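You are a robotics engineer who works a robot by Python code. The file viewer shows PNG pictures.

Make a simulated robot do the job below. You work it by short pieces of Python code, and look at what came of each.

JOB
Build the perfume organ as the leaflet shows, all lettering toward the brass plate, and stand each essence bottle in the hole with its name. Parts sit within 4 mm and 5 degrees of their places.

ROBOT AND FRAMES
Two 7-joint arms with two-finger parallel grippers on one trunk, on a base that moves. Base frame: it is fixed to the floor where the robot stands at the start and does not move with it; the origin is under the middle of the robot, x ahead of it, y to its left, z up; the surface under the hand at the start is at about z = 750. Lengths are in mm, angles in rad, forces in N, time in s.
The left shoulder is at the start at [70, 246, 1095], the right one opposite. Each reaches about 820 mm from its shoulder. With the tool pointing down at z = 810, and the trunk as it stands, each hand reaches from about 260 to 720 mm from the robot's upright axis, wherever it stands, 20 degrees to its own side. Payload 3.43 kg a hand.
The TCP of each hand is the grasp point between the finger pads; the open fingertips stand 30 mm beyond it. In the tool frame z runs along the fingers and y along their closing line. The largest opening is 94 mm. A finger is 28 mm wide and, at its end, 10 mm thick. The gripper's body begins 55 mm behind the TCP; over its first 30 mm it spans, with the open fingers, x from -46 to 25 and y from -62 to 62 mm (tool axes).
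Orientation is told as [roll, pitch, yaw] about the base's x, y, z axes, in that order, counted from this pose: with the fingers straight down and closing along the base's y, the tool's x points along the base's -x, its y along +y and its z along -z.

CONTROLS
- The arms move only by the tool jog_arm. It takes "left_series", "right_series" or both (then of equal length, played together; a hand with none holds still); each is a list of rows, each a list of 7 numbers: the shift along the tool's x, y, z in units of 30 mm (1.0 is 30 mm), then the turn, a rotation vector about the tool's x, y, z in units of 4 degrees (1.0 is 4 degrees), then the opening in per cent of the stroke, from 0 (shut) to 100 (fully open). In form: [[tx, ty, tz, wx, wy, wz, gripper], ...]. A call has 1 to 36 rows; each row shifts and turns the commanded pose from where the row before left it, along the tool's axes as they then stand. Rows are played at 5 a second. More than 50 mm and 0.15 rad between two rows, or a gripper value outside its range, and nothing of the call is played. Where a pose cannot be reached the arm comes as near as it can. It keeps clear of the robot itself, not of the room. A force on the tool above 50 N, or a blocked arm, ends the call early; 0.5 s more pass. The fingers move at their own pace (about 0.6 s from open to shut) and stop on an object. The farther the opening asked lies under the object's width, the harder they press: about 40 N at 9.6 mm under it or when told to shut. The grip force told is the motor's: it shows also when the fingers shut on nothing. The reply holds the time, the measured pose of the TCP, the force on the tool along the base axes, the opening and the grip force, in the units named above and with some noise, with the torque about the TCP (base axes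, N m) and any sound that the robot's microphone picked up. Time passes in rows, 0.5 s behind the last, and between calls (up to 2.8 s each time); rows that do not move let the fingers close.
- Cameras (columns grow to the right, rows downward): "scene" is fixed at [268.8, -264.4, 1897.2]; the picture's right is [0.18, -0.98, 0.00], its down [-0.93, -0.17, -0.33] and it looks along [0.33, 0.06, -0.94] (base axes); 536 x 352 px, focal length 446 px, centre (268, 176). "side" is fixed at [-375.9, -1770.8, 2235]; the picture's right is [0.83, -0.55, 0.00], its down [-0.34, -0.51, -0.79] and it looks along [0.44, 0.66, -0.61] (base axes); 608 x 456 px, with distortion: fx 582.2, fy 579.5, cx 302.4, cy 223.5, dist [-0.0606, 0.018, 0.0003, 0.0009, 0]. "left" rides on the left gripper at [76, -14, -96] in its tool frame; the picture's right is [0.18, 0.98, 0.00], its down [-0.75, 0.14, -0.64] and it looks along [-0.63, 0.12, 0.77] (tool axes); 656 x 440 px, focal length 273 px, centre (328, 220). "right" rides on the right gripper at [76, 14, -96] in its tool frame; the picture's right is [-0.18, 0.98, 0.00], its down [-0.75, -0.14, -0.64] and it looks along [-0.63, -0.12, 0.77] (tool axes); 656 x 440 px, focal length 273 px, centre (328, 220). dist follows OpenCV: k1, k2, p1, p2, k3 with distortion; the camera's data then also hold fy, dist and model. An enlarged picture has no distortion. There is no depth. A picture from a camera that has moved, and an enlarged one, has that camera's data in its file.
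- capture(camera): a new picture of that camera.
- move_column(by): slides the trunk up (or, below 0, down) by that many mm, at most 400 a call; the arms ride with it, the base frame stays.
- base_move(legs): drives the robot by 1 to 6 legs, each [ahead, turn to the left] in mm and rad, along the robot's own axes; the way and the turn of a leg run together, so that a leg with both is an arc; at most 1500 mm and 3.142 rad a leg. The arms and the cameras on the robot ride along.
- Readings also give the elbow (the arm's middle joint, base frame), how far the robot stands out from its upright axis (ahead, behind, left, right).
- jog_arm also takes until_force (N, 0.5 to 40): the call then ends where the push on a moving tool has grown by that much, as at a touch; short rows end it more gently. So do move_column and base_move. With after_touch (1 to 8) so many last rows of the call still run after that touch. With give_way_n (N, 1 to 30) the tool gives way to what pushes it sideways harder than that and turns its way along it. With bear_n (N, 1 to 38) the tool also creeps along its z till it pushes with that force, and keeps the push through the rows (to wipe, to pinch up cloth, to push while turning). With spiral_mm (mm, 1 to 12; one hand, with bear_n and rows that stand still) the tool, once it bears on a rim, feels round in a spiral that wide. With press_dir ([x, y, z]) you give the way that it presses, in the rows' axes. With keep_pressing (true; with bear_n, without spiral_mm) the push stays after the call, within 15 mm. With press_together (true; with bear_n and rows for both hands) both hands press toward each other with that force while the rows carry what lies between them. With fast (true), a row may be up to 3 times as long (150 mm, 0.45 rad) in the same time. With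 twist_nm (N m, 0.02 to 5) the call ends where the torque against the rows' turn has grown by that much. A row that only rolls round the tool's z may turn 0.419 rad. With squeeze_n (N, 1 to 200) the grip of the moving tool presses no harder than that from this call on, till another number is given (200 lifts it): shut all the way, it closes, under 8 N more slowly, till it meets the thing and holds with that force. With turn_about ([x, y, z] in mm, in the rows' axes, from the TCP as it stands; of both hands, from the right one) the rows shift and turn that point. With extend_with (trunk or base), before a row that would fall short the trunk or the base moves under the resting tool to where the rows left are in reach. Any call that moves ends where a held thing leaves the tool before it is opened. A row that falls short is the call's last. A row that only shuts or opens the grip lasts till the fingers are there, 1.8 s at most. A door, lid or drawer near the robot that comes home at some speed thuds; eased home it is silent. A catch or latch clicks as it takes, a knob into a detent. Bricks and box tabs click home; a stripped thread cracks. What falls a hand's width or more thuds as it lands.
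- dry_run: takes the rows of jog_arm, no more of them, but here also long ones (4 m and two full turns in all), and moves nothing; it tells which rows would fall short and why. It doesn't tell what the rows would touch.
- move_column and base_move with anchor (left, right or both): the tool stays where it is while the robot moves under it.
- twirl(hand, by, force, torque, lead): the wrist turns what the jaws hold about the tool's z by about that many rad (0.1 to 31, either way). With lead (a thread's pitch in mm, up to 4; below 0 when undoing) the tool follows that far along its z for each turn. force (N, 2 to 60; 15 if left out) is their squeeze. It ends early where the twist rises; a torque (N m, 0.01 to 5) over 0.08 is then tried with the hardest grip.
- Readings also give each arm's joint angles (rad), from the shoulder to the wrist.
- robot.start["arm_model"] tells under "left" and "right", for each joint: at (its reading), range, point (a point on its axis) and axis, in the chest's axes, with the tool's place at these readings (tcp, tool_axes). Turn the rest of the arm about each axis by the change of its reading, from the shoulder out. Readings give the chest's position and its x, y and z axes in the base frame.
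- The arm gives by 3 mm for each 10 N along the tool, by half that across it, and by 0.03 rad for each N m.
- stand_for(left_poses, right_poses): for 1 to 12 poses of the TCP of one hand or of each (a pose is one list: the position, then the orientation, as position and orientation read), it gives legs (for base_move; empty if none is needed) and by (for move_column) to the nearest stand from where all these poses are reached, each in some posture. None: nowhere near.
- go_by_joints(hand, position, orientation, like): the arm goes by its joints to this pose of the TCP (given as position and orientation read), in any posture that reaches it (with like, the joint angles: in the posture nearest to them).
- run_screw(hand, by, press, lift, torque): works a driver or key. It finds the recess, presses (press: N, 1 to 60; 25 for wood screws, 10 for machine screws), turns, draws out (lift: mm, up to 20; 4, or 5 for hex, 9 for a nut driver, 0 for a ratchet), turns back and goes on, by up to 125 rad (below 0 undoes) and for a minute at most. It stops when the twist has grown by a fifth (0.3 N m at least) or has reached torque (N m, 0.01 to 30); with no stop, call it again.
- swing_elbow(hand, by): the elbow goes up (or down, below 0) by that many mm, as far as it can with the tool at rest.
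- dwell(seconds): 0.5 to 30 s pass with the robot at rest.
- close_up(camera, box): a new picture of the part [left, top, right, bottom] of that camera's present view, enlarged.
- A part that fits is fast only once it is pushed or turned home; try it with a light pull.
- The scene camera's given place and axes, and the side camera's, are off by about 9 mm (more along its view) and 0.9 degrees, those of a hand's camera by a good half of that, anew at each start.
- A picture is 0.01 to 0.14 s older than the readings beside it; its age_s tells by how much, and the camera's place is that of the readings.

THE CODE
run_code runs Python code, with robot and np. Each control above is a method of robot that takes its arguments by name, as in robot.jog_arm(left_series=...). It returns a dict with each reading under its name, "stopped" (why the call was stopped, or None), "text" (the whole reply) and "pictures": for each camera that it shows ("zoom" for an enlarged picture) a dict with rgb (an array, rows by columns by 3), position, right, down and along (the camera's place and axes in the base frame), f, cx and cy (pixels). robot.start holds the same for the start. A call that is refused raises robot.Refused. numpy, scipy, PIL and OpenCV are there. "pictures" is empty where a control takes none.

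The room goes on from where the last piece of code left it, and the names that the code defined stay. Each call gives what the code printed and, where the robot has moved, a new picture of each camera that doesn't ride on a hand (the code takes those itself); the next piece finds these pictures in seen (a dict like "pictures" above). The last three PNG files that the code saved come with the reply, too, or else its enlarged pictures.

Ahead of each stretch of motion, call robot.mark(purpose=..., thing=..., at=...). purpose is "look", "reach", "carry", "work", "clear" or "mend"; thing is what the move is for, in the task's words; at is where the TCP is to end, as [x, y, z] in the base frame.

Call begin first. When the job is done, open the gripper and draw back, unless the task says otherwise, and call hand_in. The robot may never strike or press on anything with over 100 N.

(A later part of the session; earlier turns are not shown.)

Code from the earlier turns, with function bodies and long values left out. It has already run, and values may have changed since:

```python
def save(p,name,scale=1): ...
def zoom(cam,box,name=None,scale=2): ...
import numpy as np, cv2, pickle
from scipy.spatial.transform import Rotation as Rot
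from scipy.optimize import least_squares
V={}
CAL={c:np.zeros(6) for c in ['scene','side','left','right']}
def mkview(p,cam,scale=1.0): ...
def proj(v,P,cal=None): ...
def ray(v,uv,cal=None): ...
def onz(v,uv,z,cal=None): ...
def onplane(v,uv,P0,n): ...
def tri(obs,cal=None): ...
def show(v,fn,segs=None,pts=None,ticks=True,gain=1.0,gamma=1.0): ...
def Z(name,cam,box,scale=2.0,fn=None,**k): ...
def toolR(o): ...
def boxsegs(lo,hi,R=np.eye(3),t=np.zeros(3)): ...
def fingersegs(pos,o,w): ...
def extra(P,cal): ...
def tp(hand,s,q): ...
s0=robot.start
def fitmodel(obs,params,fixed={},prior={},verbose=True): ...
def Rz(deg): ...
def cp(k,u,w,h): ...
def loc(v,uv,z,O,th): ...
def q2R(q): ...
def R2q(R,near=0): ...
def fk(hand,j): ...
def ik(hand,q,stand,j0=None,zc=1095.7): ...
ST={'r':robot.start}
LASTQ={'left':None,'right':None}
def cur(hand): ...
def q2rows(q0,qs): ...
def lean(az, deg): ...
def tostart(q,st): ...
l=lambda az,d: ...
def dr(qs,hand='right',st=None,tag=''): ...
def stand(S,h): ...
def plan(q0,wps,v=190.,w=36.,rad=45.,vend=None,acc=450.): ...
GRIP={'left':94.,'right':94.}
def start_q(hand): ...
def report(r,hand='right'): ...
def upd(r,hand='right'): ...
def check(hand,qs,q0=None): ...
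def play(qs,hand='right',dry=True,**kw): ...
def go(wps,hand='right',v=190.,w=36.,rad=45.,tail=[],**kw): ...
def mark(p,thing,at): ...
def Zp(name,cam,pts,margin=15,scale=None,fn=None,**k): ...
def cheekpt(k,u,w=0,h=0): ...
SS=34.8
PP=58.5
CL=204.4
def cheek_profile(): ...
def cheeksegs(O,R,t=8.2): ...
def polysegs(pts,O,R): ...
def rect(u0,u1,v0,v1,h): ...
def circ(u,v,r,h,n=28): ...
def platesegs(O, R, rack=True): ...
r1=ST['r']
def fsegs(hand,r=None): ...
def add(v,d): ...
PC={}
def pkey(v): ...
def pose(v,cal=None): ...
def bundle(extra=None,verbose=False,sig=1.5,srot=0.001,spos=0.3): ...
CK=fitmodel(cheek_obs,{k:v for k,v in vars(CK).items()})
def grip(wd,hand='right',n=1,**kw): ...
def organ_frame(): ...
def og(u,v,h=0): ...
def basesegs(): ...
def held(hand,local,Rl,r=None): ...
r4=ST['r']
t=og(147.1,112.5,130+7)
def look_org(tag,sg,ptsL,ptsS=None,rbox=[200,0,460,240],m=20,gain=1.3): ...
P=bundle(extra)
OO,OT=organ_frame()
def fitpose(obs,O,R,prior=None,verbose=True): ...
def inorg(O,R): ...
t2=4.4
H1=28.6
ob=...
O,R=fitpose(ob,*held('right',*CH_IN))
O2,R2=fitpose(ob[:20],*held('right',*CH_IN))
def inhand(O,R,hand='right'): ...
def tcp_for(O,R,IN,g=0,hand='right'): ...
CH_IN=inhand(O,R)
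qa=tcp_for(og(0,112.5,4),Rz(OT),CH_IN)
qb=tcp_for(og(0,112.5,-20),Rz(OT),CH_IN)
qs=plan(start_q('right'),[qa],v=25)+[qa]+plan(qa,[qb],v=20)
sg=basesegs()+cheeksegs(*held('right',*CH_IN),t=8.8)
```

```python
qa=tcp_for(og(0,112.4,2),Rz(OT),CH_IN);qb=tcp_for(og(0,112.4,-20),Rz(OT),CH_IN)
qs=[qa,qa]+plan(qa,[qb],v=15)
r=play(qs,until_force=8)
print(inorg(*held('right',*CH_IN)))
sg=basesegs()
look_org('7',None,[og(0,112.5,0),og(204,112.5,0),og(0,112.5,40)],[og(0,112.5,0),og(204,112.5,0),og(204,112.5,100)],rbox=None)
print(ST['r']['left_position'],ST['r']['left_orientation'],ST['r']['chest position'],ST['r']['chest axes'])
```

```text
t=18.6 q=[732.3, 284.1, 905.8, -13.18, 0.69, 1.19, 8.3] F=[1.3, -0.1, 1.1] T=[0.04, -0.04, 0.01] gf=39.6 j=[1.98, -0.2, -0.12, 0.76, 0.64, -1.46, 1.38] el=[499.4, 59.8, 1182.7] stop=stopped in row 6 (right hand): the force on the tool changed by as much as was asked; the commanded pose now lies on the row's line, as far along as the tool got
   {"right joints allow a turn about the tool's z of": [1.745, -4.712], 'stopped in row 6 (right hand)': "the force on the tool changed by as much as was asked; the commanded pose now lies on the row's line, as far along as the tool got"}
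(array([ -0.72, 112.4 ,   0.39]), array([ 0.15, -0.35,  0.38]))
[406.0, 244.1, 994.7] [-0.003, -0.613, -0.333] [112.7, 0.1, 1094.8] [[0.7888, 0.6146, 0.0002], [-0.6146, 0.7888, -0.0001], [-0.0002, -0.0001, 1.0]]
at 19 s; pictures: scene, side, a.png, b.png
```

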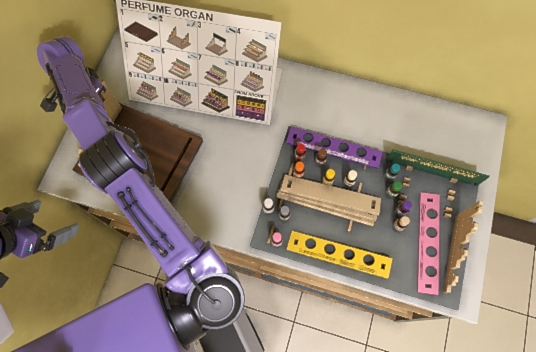

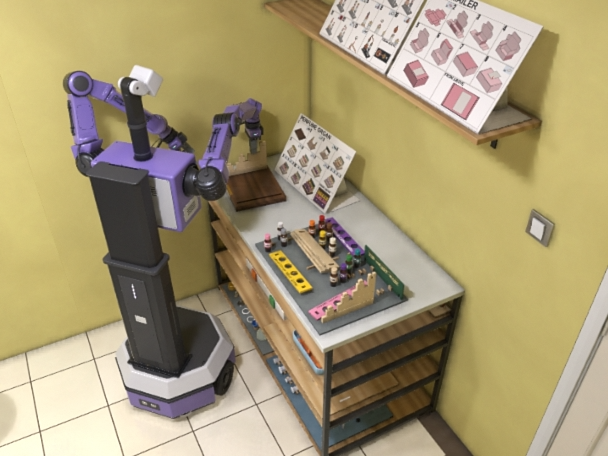

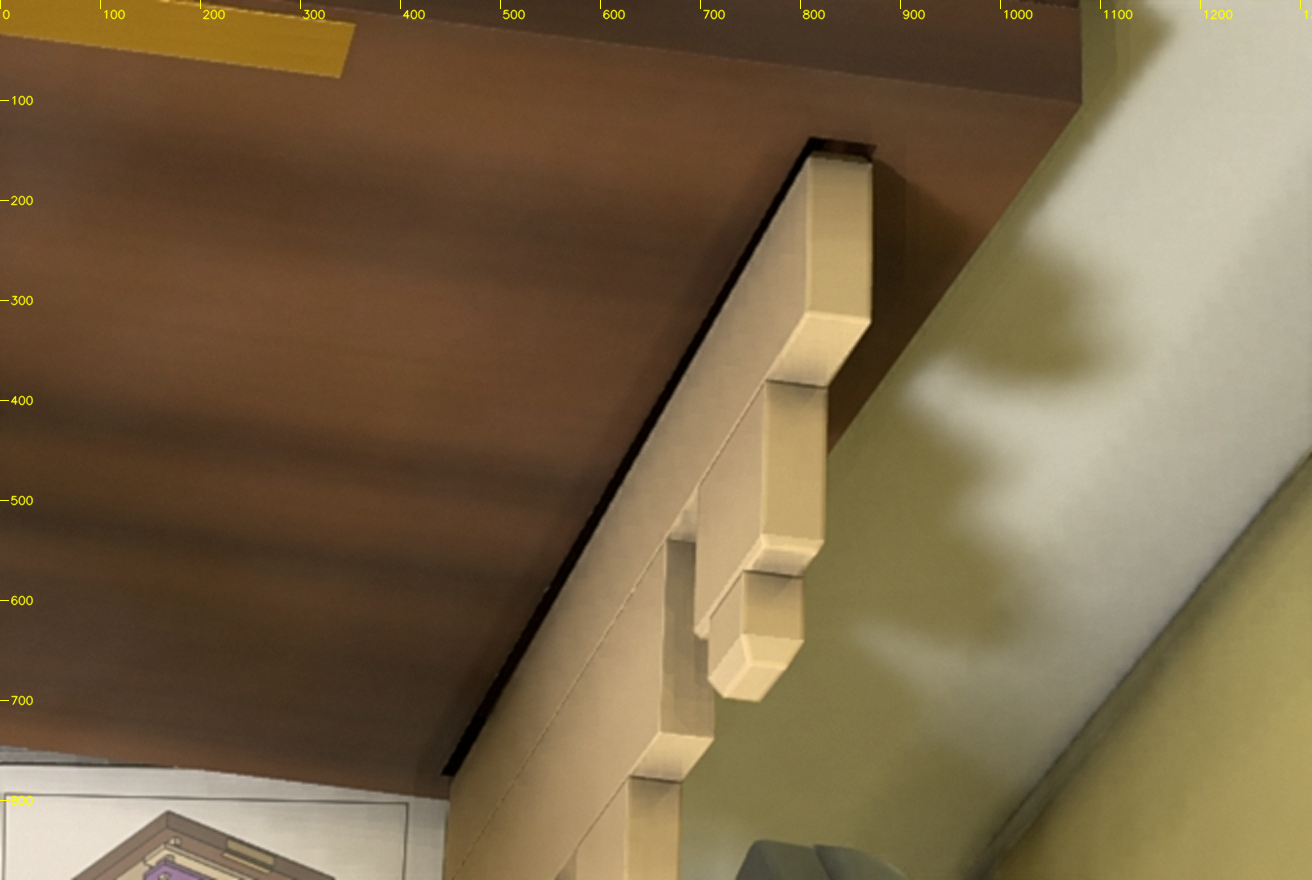

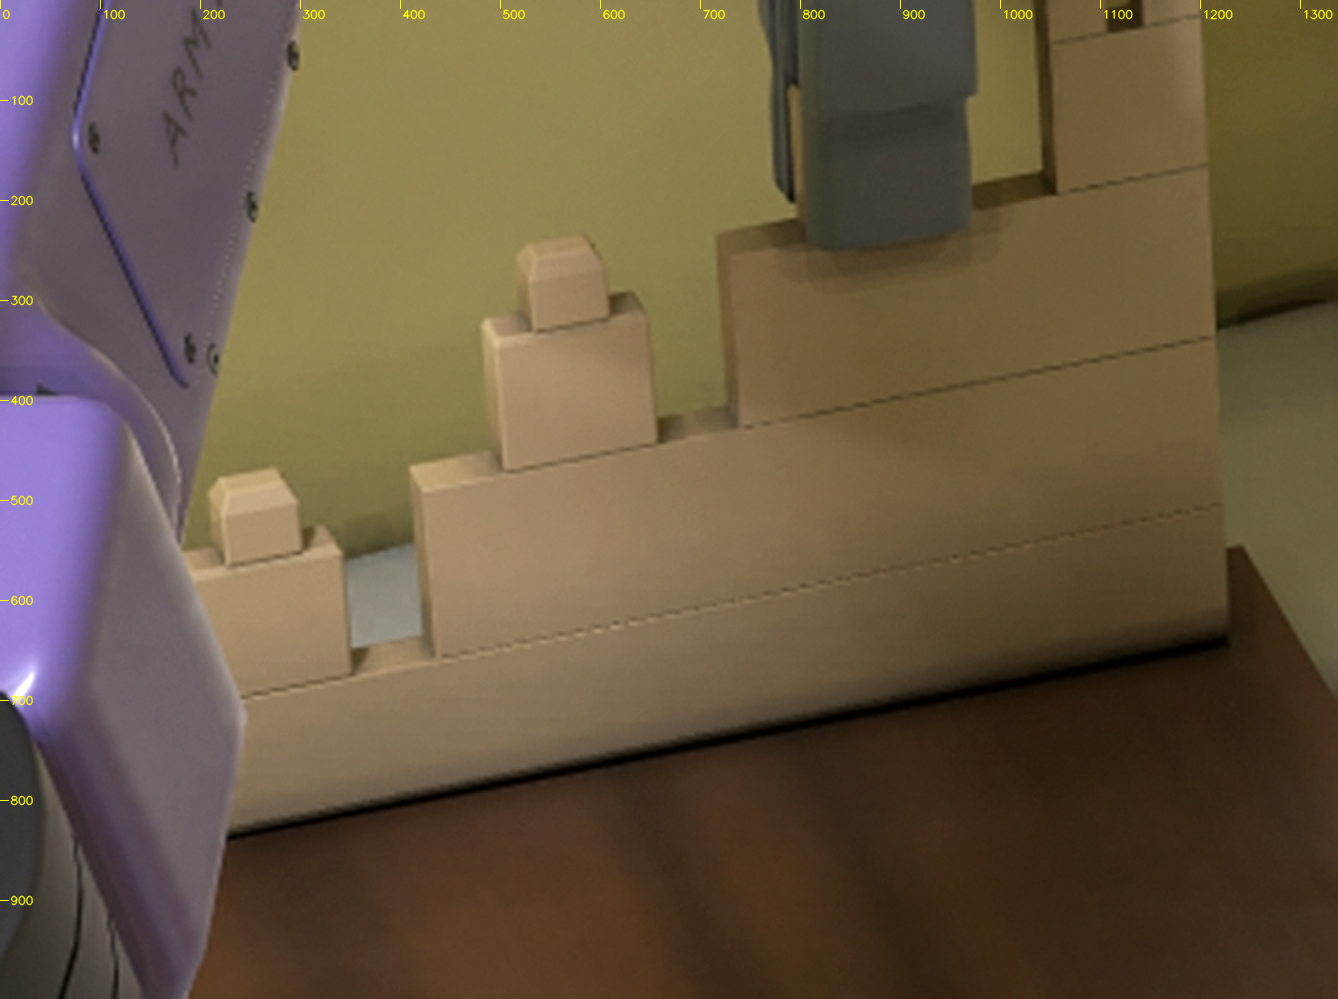

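```python
Zp('l8','left',[og(0,112.5,0),og(0,112.5,15)],14,fn='a.png',gain=1.6,gamma=0.8)
Zp('l8b','left',[og(204,112.5,0),og(204,112.5,15)],20,fn='b.png',gain=1.6,gamma=0.8)
Zp('sd_8','side',[og(204,112.5,0)],30,fn='c.png',gain=1.6,gamma=0.8);
```

```text
at 19 s; pictures: a.png, b.png, c.png
```

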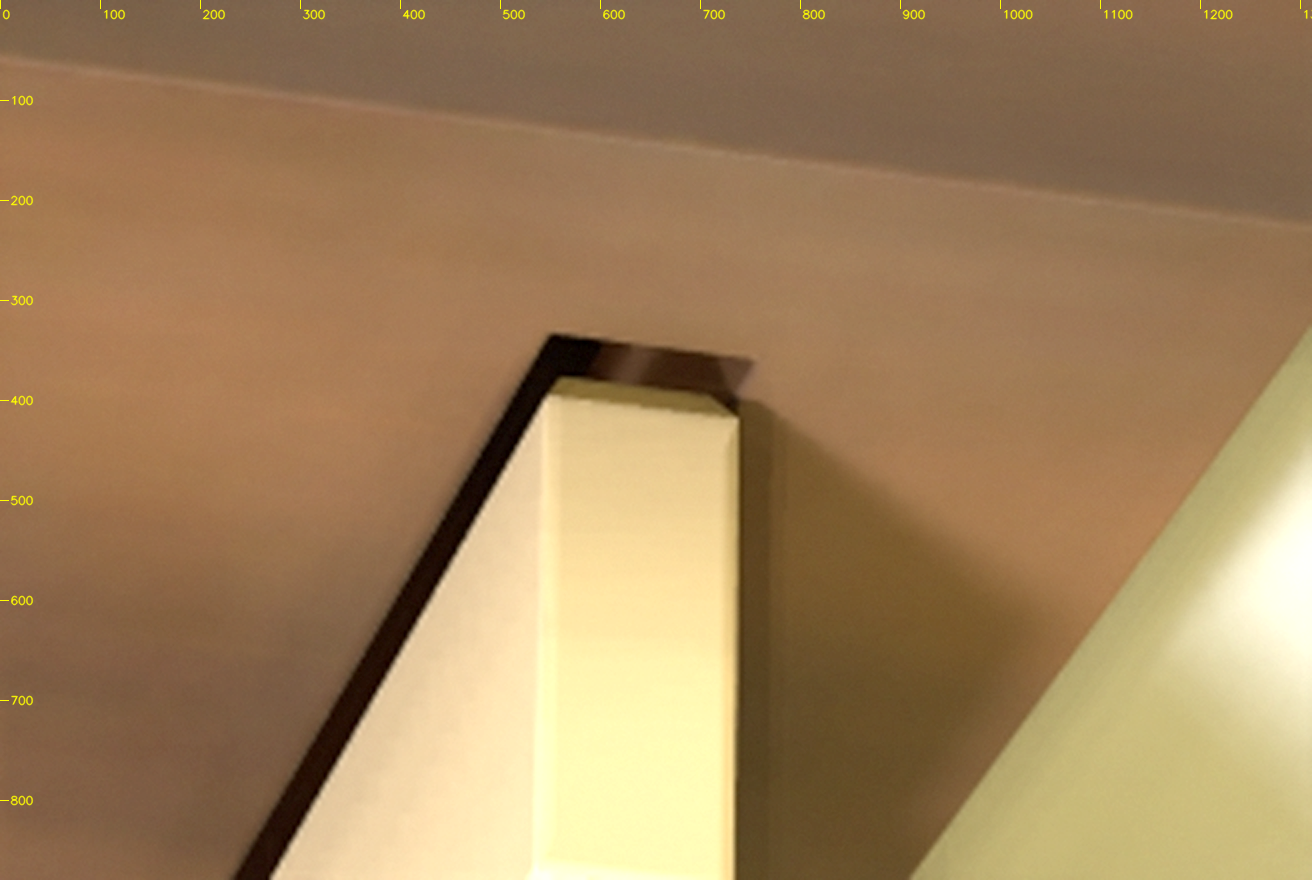

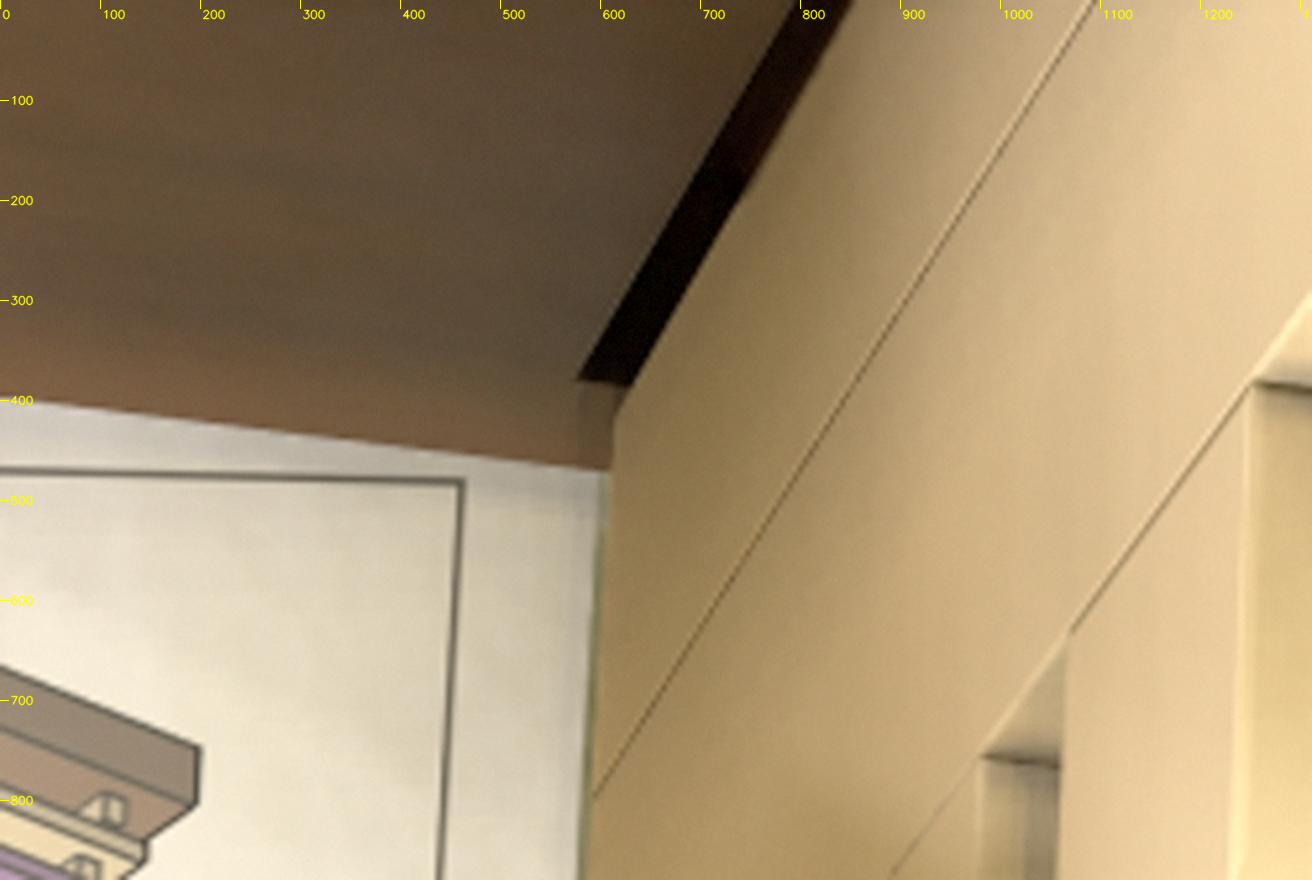

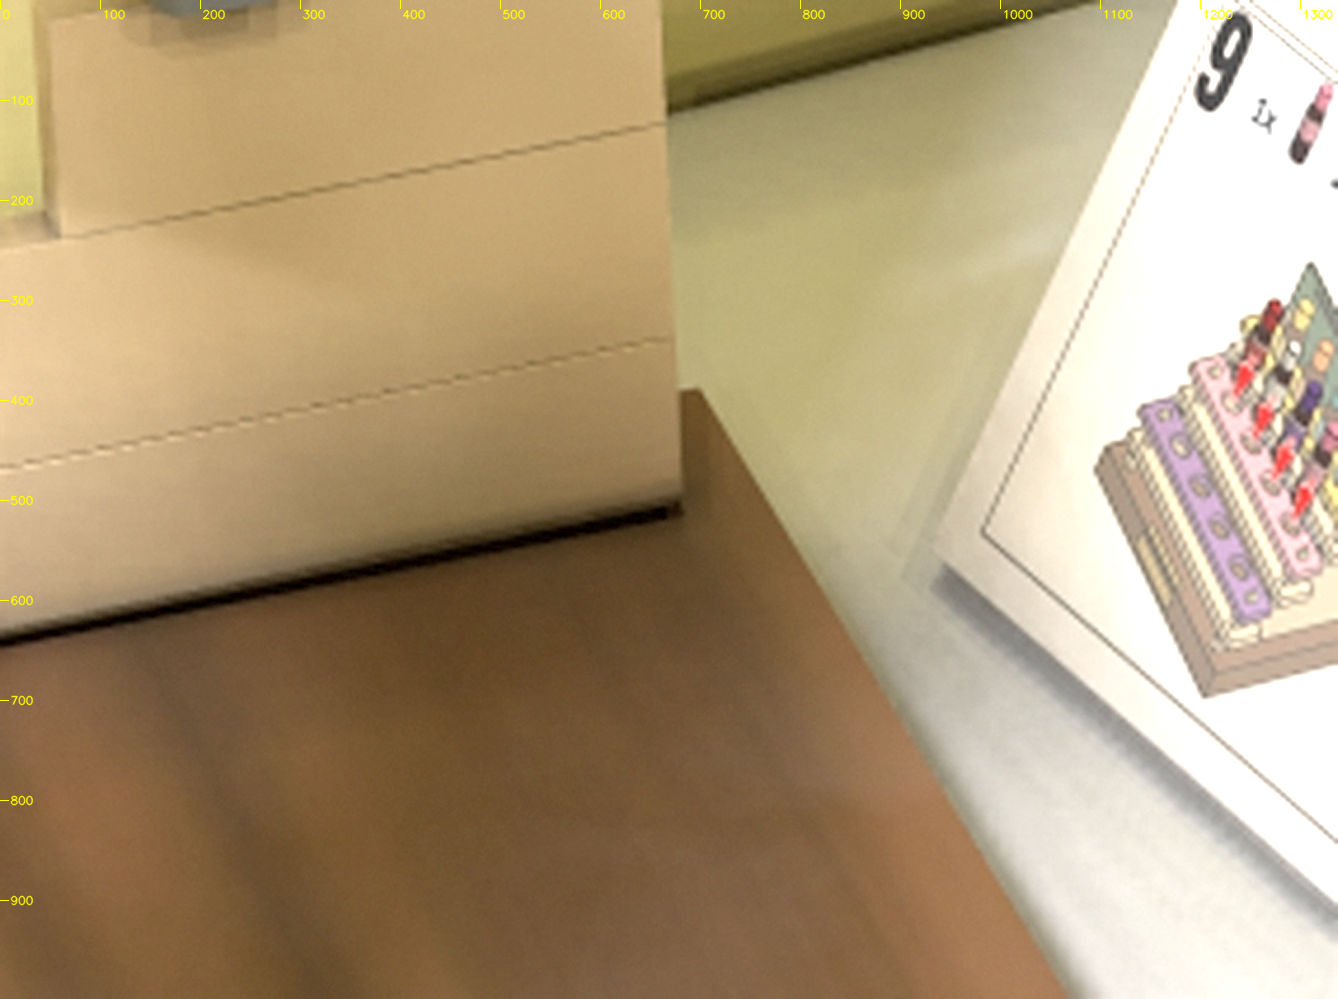

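```python
def relcal(obs,verbose=True):
    """correct this pose of a hand camera from known points: obs (view,uv,P)"""
    k=pkey(V[obs[0][0]])
    def res(x):
        cal={**CAL,**PC,k:np.r_[x[:3]/100,x[3:]]};out=[]
        for v,uv,Pw in obs:
            Rc,pc=pose(V[v],cal);d=(Pw-pc)@Rc[:,2];out.append((proj(v,Pw,cal)-uv)*d/V[v]['f']/0.25)
        return np.concatenate(out+[x[:3]/0.4,x[3:]/1.0])
    s=least_squares(res,np.zeros(6),loss='soft_l1');PC[k]=np.r_[s.x[:3]/100,s.x[3:]]
    if verbose: print('relcal',np.degrees(PC[k][:3]).round(2),PC[k][3:].round(1),(np.linalg.norm(s.fun[:-6].reshape(-1,2),axis=1)*0.25).round(1))
print([pkey(V[v]) for v in ('l4','l5','l6','l7','l8','l8b')])
for n in ['SLf_i','SLf_o','SLb_i','SLb_o','SRf_i','SRf_o','SRb_i','SRb_o','B_FL','B_BL','B_FR','B_BR']: print(n,inorg(P[n],np.eye(3))[0])
relcal([('l8',(551,334),P['SLf_i']),('l8',(756,359),P['SLf_o']),('l8b',(578,379),P['SLb_i']),('l7',(1082,103),P['B_FL']),('l7',(340,78),P['br_li'])])
print(proj('sd_8',P['SLb_i']),proj('sd_8',P['B_BL']))
ob=[('l8',(541,394),(0,-t2,2.3)),('l8',(738,416),(0,t2,2.3)),('l8b',(614,420),(CL,-t2,2.3)),('l8b',(592,797),(CL,-t2,H1)),('l7',(805,311),(0,-t2,H1)),('l7',(871,320),(0,t2,H1)),('l7',(765,380),(15.2,-t2,H1)),('l7',(827,388),(15.2,t2,H1)),('l7',(665,538),(PP,-t2,H1)),('l7',(660,731),(PP,-t2,H1+SS)),('l7',(714,738),(PP,t2,H1+SS)),
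('sd_7',(433,659),(PP,-t2,H1)),('sd_7',(422,490),(PP,-t2,H1+SS)),('sd_7',(351,675),(43.3,-t2,H1)),('sd_7',(504,472),(PP+15.2,-t2,H1+SS)),('sd_7',(657,442),(PP+43.3,-t2,H1+SS)),('sd_7',(740,428),(2*PP,-t2,H1+SS)),('sd_7',(1056,194),(3*PP,-t2,H1+2*SS)),('sd_7',(1207,165),(CL,-t2,H1+2*SS)),('sd_7',(1216,336),(CL,-t2,H1+SS)),('sd_7',(1222,504),(CL,-t2,H1)),('sd_8',(681,499),(CL,-t2,2.3))]
O,R=fitpose(ob,*held('right',*CH_IN));print(inorg(O,R),'back',inorg(O+R@[CL,0,0],R)[0],inorg(*held('right',*CH_IN)))
```

```text
[('left', np.float64(290.0), np.float64(269.4), np.float64(1028.6)), ('left', np.float64(290.0), np.float64(269.7), np.float64(1028.5)), ('left', np.float64(290.8), np.float64(269.5), np.float64(1029.8)), ('left', np.float64(291.0), np.float64(269.6), np.float64(1029.8)), ('left', np.float64(291.0), np.float64(269.6), np.float64(1029.8)), ('left', np.float64(291.0), np.float64(269.6), np.float64(1029.8))]
SLf_i [ -0.68 107.19   0.5 ]
SLf_o [ -0.62 116.77   0.35]
SLb_i [205.58 108.61  -1.61]
SLb_o [205.22 117.29  -0.82]
SRf_i [  -0.77 -107.69    0.34]
SRf_o [  -0.64 -116.9     0.41]
SRb_i [ 204.83 -108.11    0.35]
SRb_o [ 204.69 -117.15    0.47]
B_FL [-1.2880e+01  1.4014e+02  7.0000e-02]
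B_BL [217.04 140.    -0.36]
B_FR [ -13.77 -139.87    1.11]
B_BR [ 216.58 -140.26    0.61]
relcal [0.04 0.44 0.2 ] [ 1.1 -1.4 -0.1] [0.2 0.3 0.3 0.2 0.1]
[688.02010226 527.38044042] [698.62577365 396.60383503]
res [0.3 0.5 0.7 1.3 0.4 0.2 0.1 0.3 0.5 0.6 0.6 0.4 0.1 0.2 0.3 0.5 0.4 1.1
 0.4 0.6 0.5 0.6]
(array([  0.25, 111.77,   0.26]), array([-0.34,  0.08,  0.88])) back [ 2.0462e+02  1.1490e+02 -3.0000e-02] (array([ -0.72, 112.4 ,   0.39]), array([ 0.15, -0.35,  0.38]))
at 19 s; pictures: none, as the robot has not moved
```

```python
CH_IN=inhand(O,R)
Rg=Rz(OT+0.25)
qa=tcp_for(og(0.1,112.0,1),Rg,CH_IN);qb=tcp_for(og(0.1,112.0,-20),Rg,CH_IN);print(qa-cur('right'))
qs=[qa,qa]+plan(qa,[qb],v=15)
r=play(qs,until_force=12)
print(inorg(*held('right',*CH_IN)))
look_org('9',None,[og(0,112.5,0),og(204,112.5,0),og(0,112.5,40)],[og(0,112.5,0),og(204,112.5,0),og(204,112.5,100)],rbox=None)
```

```text
[-0.8327948  -1.98361539  0.93282761 -0.62321783  0.32198997 -0.16761243
 -8.3       ]
t=20.9 q=[731.6, 281.8, 890.1, -13.65, 1.2, 1.3, 8.3] F=[0.0, -0.8, 8.2] T=[-0.11, 0.07, -0.02] gf=39.7 j=[1.97, -0.2, -0.12, 0.8, 0.64, -1.4, 1.35] el=[502.1, 58.0, 1180.3] stop=None
   {"right joints allow a turn about the tool's z of": [1.745, -4.712]}
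(array([ -0.41, 111.6 , -14.85]), array([0.12, 0.31, 0.41]))
at 21 s; pictures: scene, side, a.png, b.png
```

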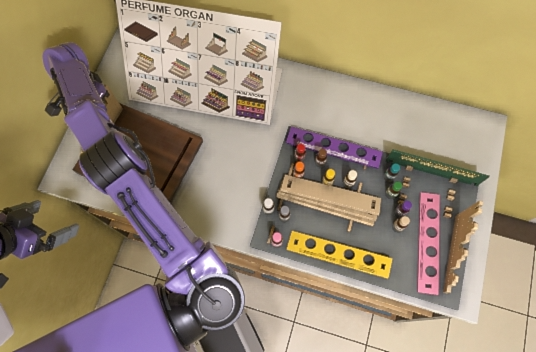

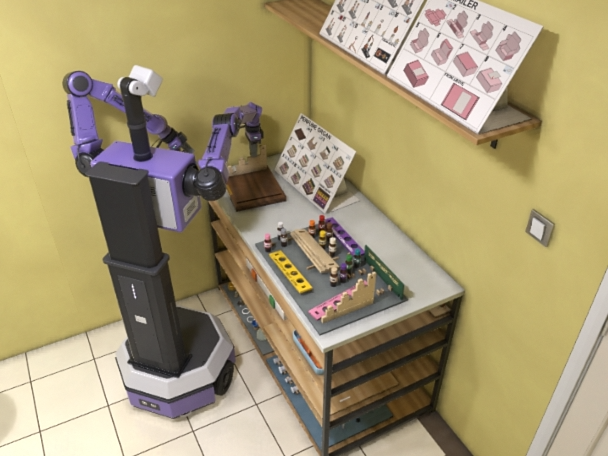

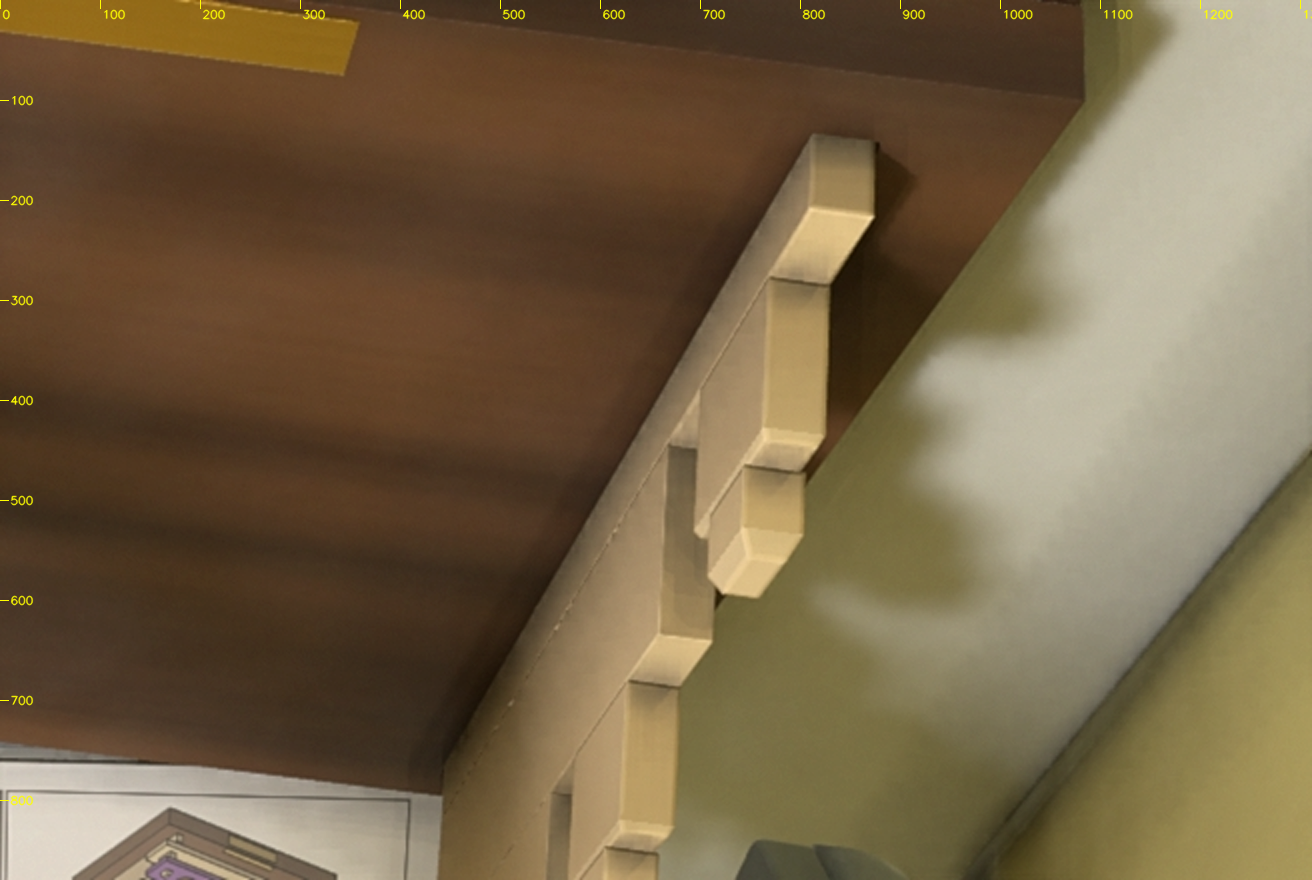

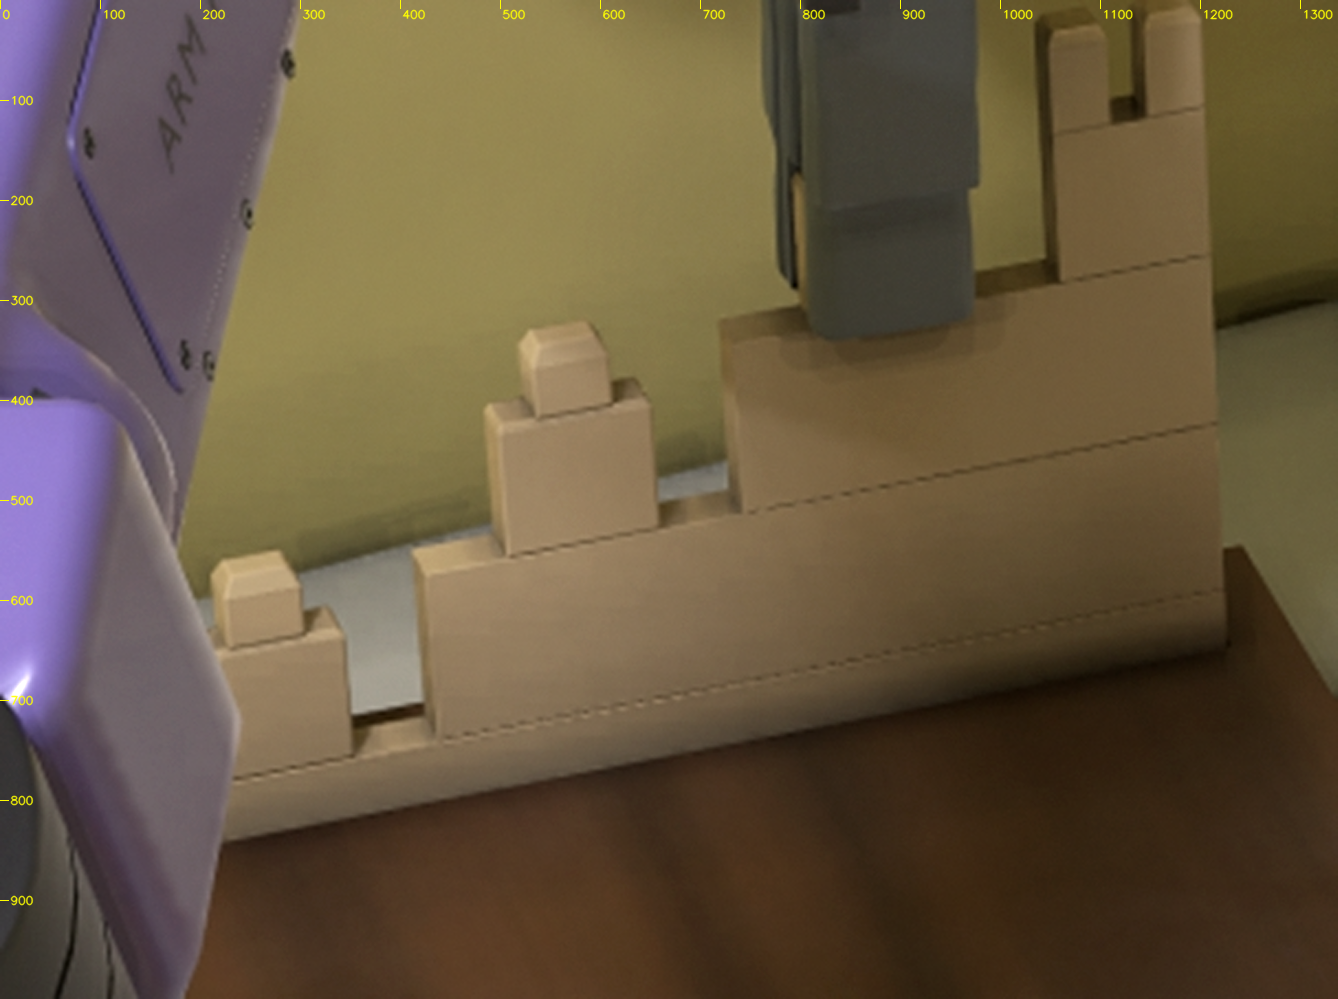

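```python
q=cur('right')
mark('clear','first side cheek',q+[0,0,85,0,0,0,0])
g=cheekpt('2',138,0,108)
pre=[q+[0,0,2,0,0,0,10],q+[0,0,4,0,0,0,22]]
w1=np.array([q[0],q[1],985,q[3],0,0,32]);w2=np.array([690,-175,1000,-10,0,0,32]);w3=np.array([g[0],g[1],975,CK.th2,0,0,32]);w4=np.array([g[0],g[1],940,CK.th2,0,0,30])
qs=pre+plan(pre[-1],[w1,w2,w3,w4],v=[140,220,220,120],rad=[35,150,30,0])
print(len(qs),check('right',qs))
play(qs[:7]) if False else None
```

```text
30 every row is in reach
at 21 s; pictures: scene, side
```

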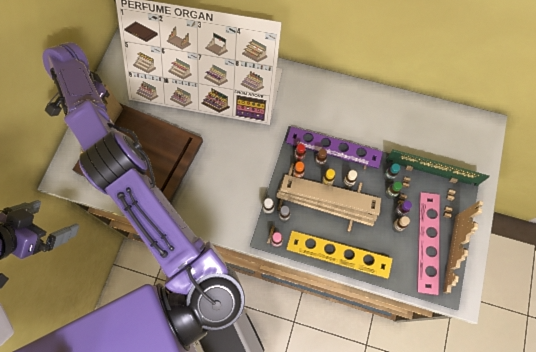

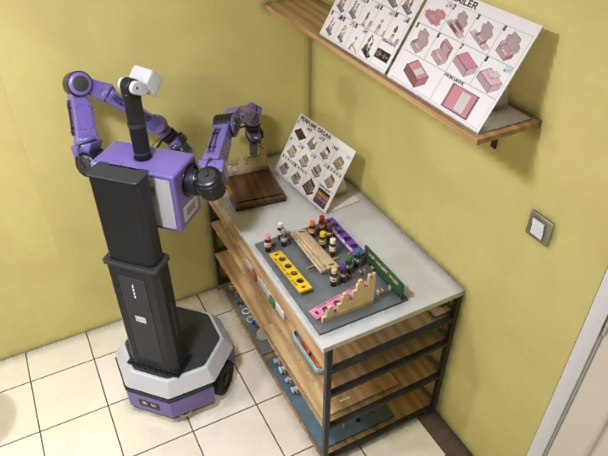

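```python
def release(thing,wd,wps,v=130,rad=20,**k):
    q=cur('right');q[6]=wd
    mark('clear',thing,wps[-1])
    return play([q]+plan(q,wps,v=v,rad=rad),**k)
q=cur('right')
release('first side cheek',24,[[q[0],q[1],935,q[3],0,0,28],[q[0]-8,q[1]-25,965,q[3],0,0,30]])
mark('reach','second side cheek',g)
go([w2,w3,w4],v=[220,220,120],rad=[150,30,0])
segs=cheeksegs(cheekpt('2',0),Rz(CK.th2),8.8)
Z('r10','right',[200,0,460,240],2.0,'a.png',segs=segs)
Zp('sd_10','side',[cheekpt('2',100,0,60),cheekpt('2',204,0,150),cur('right')[:3]],25,fn='b.png',segs=segs+fsegs('right'))
Zp('sc_10','scene',[og(0,140),og(0,-140),og(204,140,130),og(204,-140)],20,fn='c.png',segs=basesegs()+cheeksegs(og(0,112.5,-16),Rz(OT),8.8),gain=1.3);
```

```text
t=23.6 q=[724.6, 255.6, 960.3, -13.52, -0.11, 0.03, 29.4] F=[-0.6, -0.4, 0.2] T=[0.04, -0.02, 0.04] gf=0.1 j=[2.21, -0.21, -0.1, 1.0, 0.63, -1.44, 1.34] el=[475.4, 43.0, 1239.8] stop=None
   {"right joints allow a turn about the tool's z of": [1.745, -5.061]}
t=29.4 q=[576.4, -679.9, 938.5, -6.3, 0.03, 0.23, 30.3] F=[-0.2, -0.5, -1.1] T=[0.02, -0.01, -0.04] gf=0.1 j=[2.65, 1.18, -2.04, 0.9, 1.43, -1.64, -0.84] el=[514.9, -353.5, 1178.8] stop=None
   {"right joints allow a turn about the tool's z of": [3.84, -2.094]}
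at 29 s; pictures: scene, side, a.png, b.png, c.png
```

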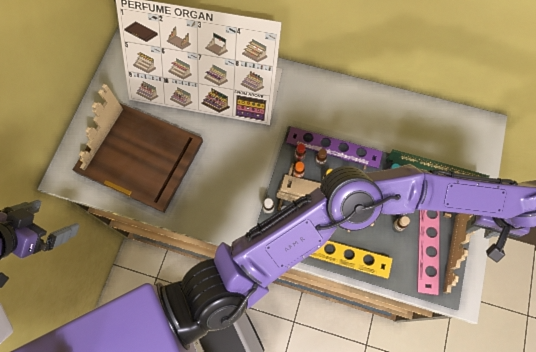

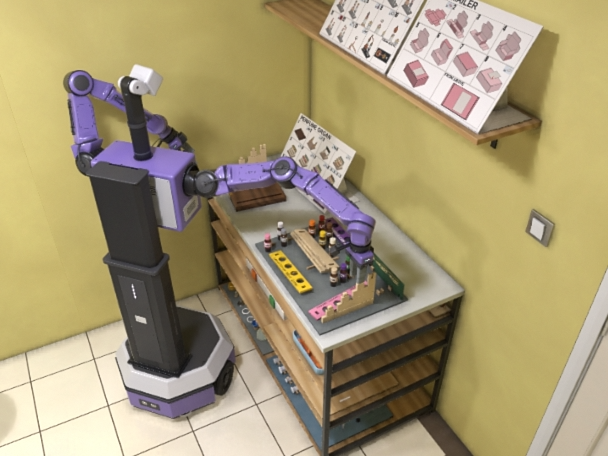

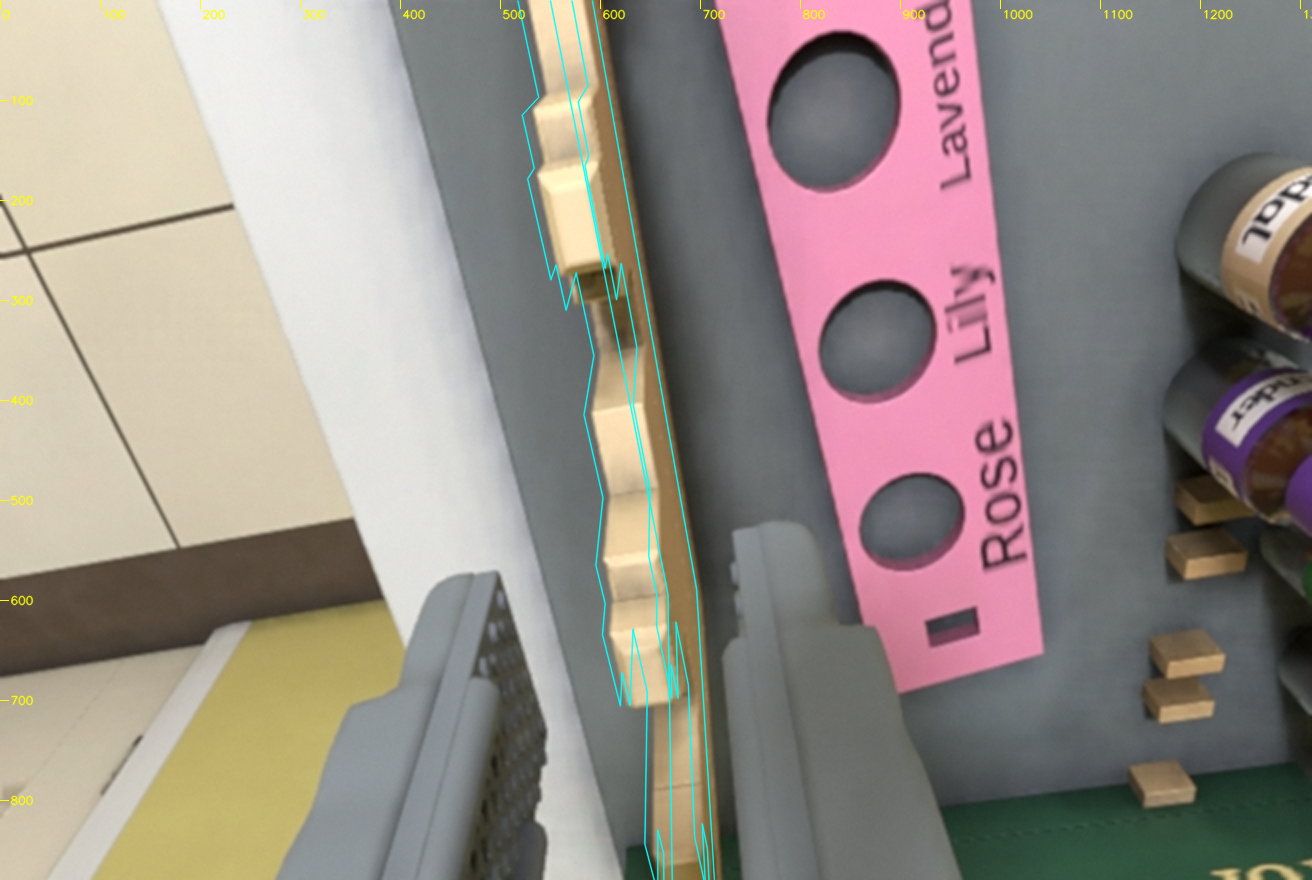

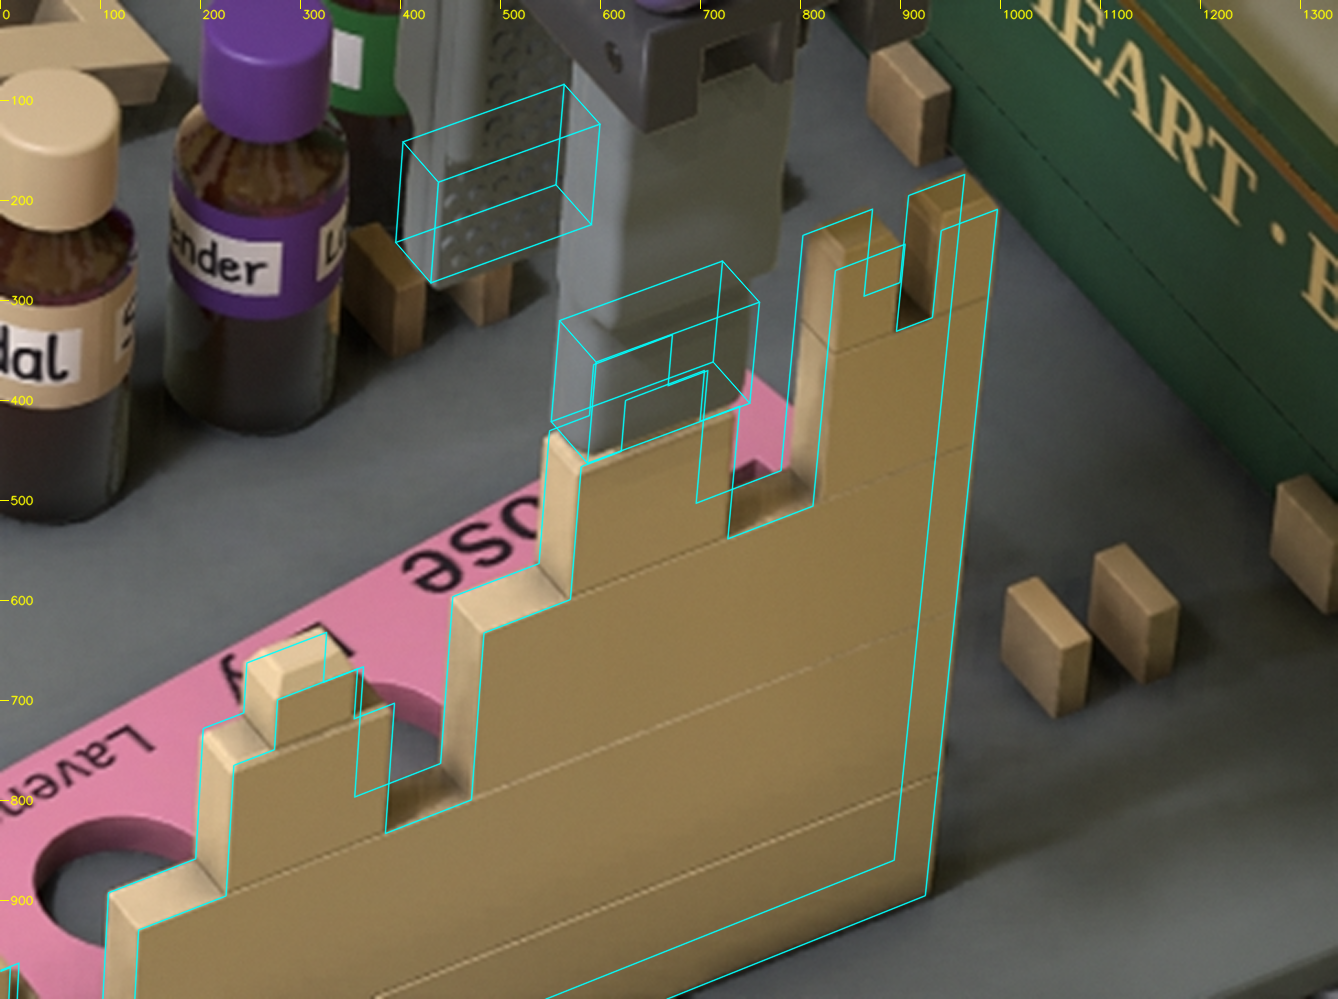

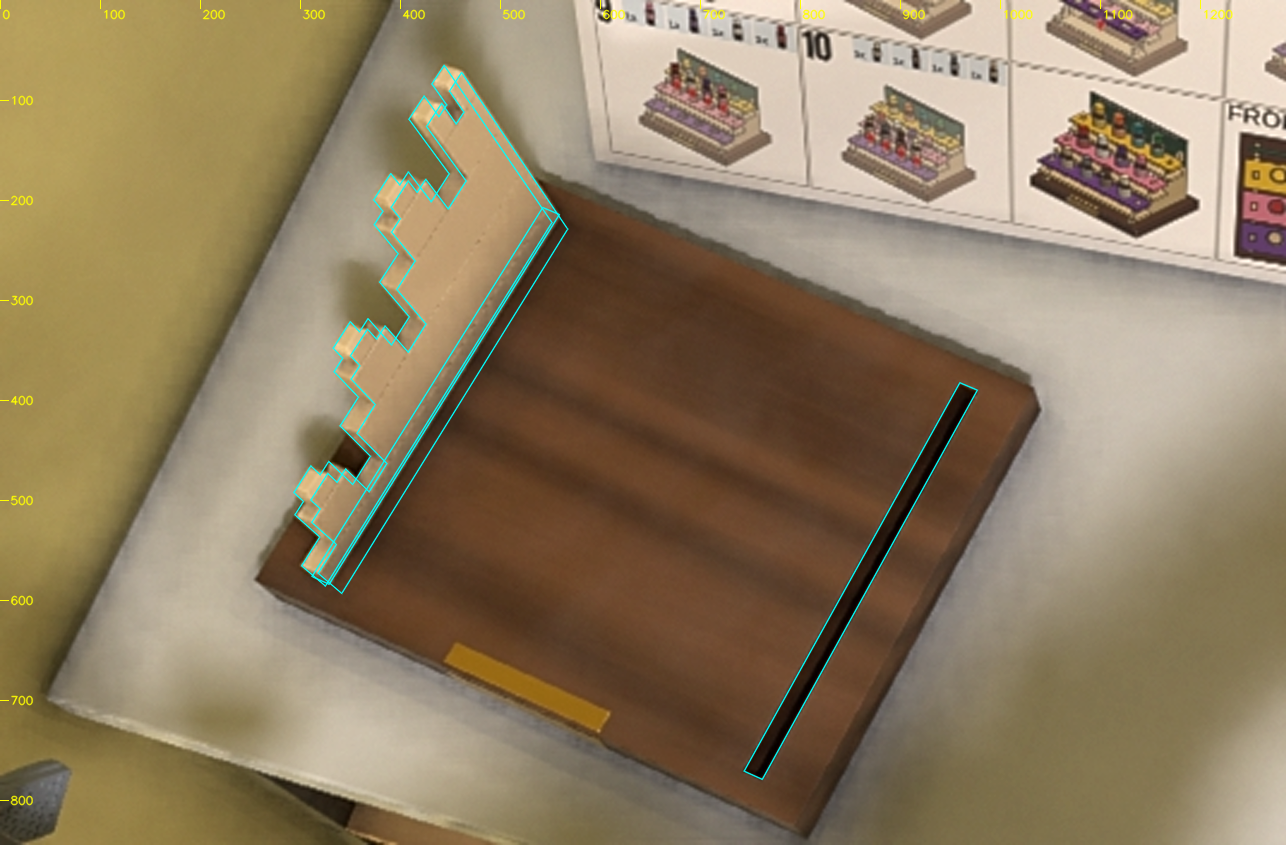

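```python
def camrel(v,r,hand):
    R=toolR(r[hand+'_orientation']);return (R.T@(V[v]['p']-r[hand+'_position'])).round(2),(R.T@V[v]['R'][:,2]).round(4)
print(camrel('r_m1',s0,'right'),camrel('r1_a',r1,'right'),camrel('r4',r4,'right'),camrel('r10',ST['r'],'right'),sep='\n')
print(camrel('l_base',s0,'left'),camrel('l1_a',r1,'left'),camrel('l4',r4,'left'),sep='\n')
print(V['r2_a']['p'],V['r3_a']['p'],V['r3_a']['R'][:,2],V['r2_a']['R'][:,2])
lib8=r'''
CMD={}
LOG=[]
def start_q(hand):
    q=CMD[hand].copy();q[6]=GRIP[hand];return q
def play(qs,hand='right',dry=True,rel=False,**kw):
    q0=start_q(hand);qs=[np.array(q,float) for q in qs]
    if rel:
        d=q0-cur(hand);d[6]=0;qs=[q+d for q in qs]
    if dry:
        t=check(hand,qs)
        if 'every row' not in t: raise RuntimeError(t)
    rows=q2rows(q0,qs)
    for i in range(0,len(rows),36):
        r=robot.jog_arm(**{hand+'_series':rows[i:i+36]},**kw)
        ST['r']=r;k=min(i+35,len(qs)-1)
        if r['stopped']:
            import re
            m=re.search(r'row (\d+)',r['stopped']);k=i+int(m.group(1))-1 if m else k
        LASTQ[hand]=qs[k];GRIP[hand]=qs[k][6];CMD[hand]=qs[k].copy()
        if r['stopped']: CMD[hand][:3]=cur(hand)[:3];break
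    LOG.append((qs,r));report(r,hand);print('   err',(cur(hand)-CMD[hand])[:6].round(2));return r
def go(wps,hand='right',v=190.,w=36.,rad=45.,tail=[],rel=False,**kw):
    q0=start_q(hand)
    if rel: q0[:6]=cur(hand)[:6]
    qs=plan(q0,wps,v,w,rad)+[np.array(t,float) for t in tail]
    return play(qs,hand,rel=rel,**kw)
def release(thing,wd,wps,v=130,rad=20,**k):
    q=start_q('right');q[6]=wd
    mark('clear',thing,wps[-1])
    return play([q]+plan(q,wps,v=v,rad=rad),**k)
def report(r,hand='right'):
    print(f"t={r['clock']} q={cur(hand).round(2).tolist()} F={r[hand+'_ft_force']} mean={r.get(hand+'_mean force')} T={r[hand+'_wrist_torque']} gf={r[hand+'_finger_force']} j={np.round(r[hand+'_joint angles'],2).tolist()} el={r[hand+'_elbow']} stop={(r['stopped'] or '')[:150]}")
    ex={k:v for k,v in r.items() if k not in robot.start and k!='pictures' and 'joints allow' not in k and 'mean force' not in k and 'stopped' not in k}
    if ex: print('  ',ex)
'''
exec(lib8);open('lib8.py','w').write(lib8)
CMD['right']=cur('right');CMD['right'][3:6]=[-6.19,0.09,0.2];CMD['left']=cur('left')
```

```text
(array([ 75.63,  13.55, -95.88]), array([-0.6296, -0.1174,  0.768 ]))
(array([ 77.66,  14.76, -97.41]), array([-0.6318, -0.1169,  0.7663]))
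(array([ 77.14,  15.62, -96.28]), array([-0.6304, -0.1191,  0.7671]))
(array([ 76.62,  15.22, -96.19]), array([-0.6315, -0.1158,  0.7666]))
(array([ 76.9 , -15.1 , -96.14]), array([-0.6321,  0.1164,  0.7661]))
(array([ 75.14, -14.27, -97.3 ]), array([-0.6315,  0.1172,  0.7665]))
(array([ 75.9 , -14.26, -96.26]), array([-0.6298,  0.1177,  0.7678]))
[ 555.6 -348.2  985.2] [ 555.6 -347.9  985.2] [-0.21634062 -0.60602969 -0.76545721] [-0.21582335 -0.6049134  -0.76648553]
at 29 s; pictures: none, as the robot has not moved
```

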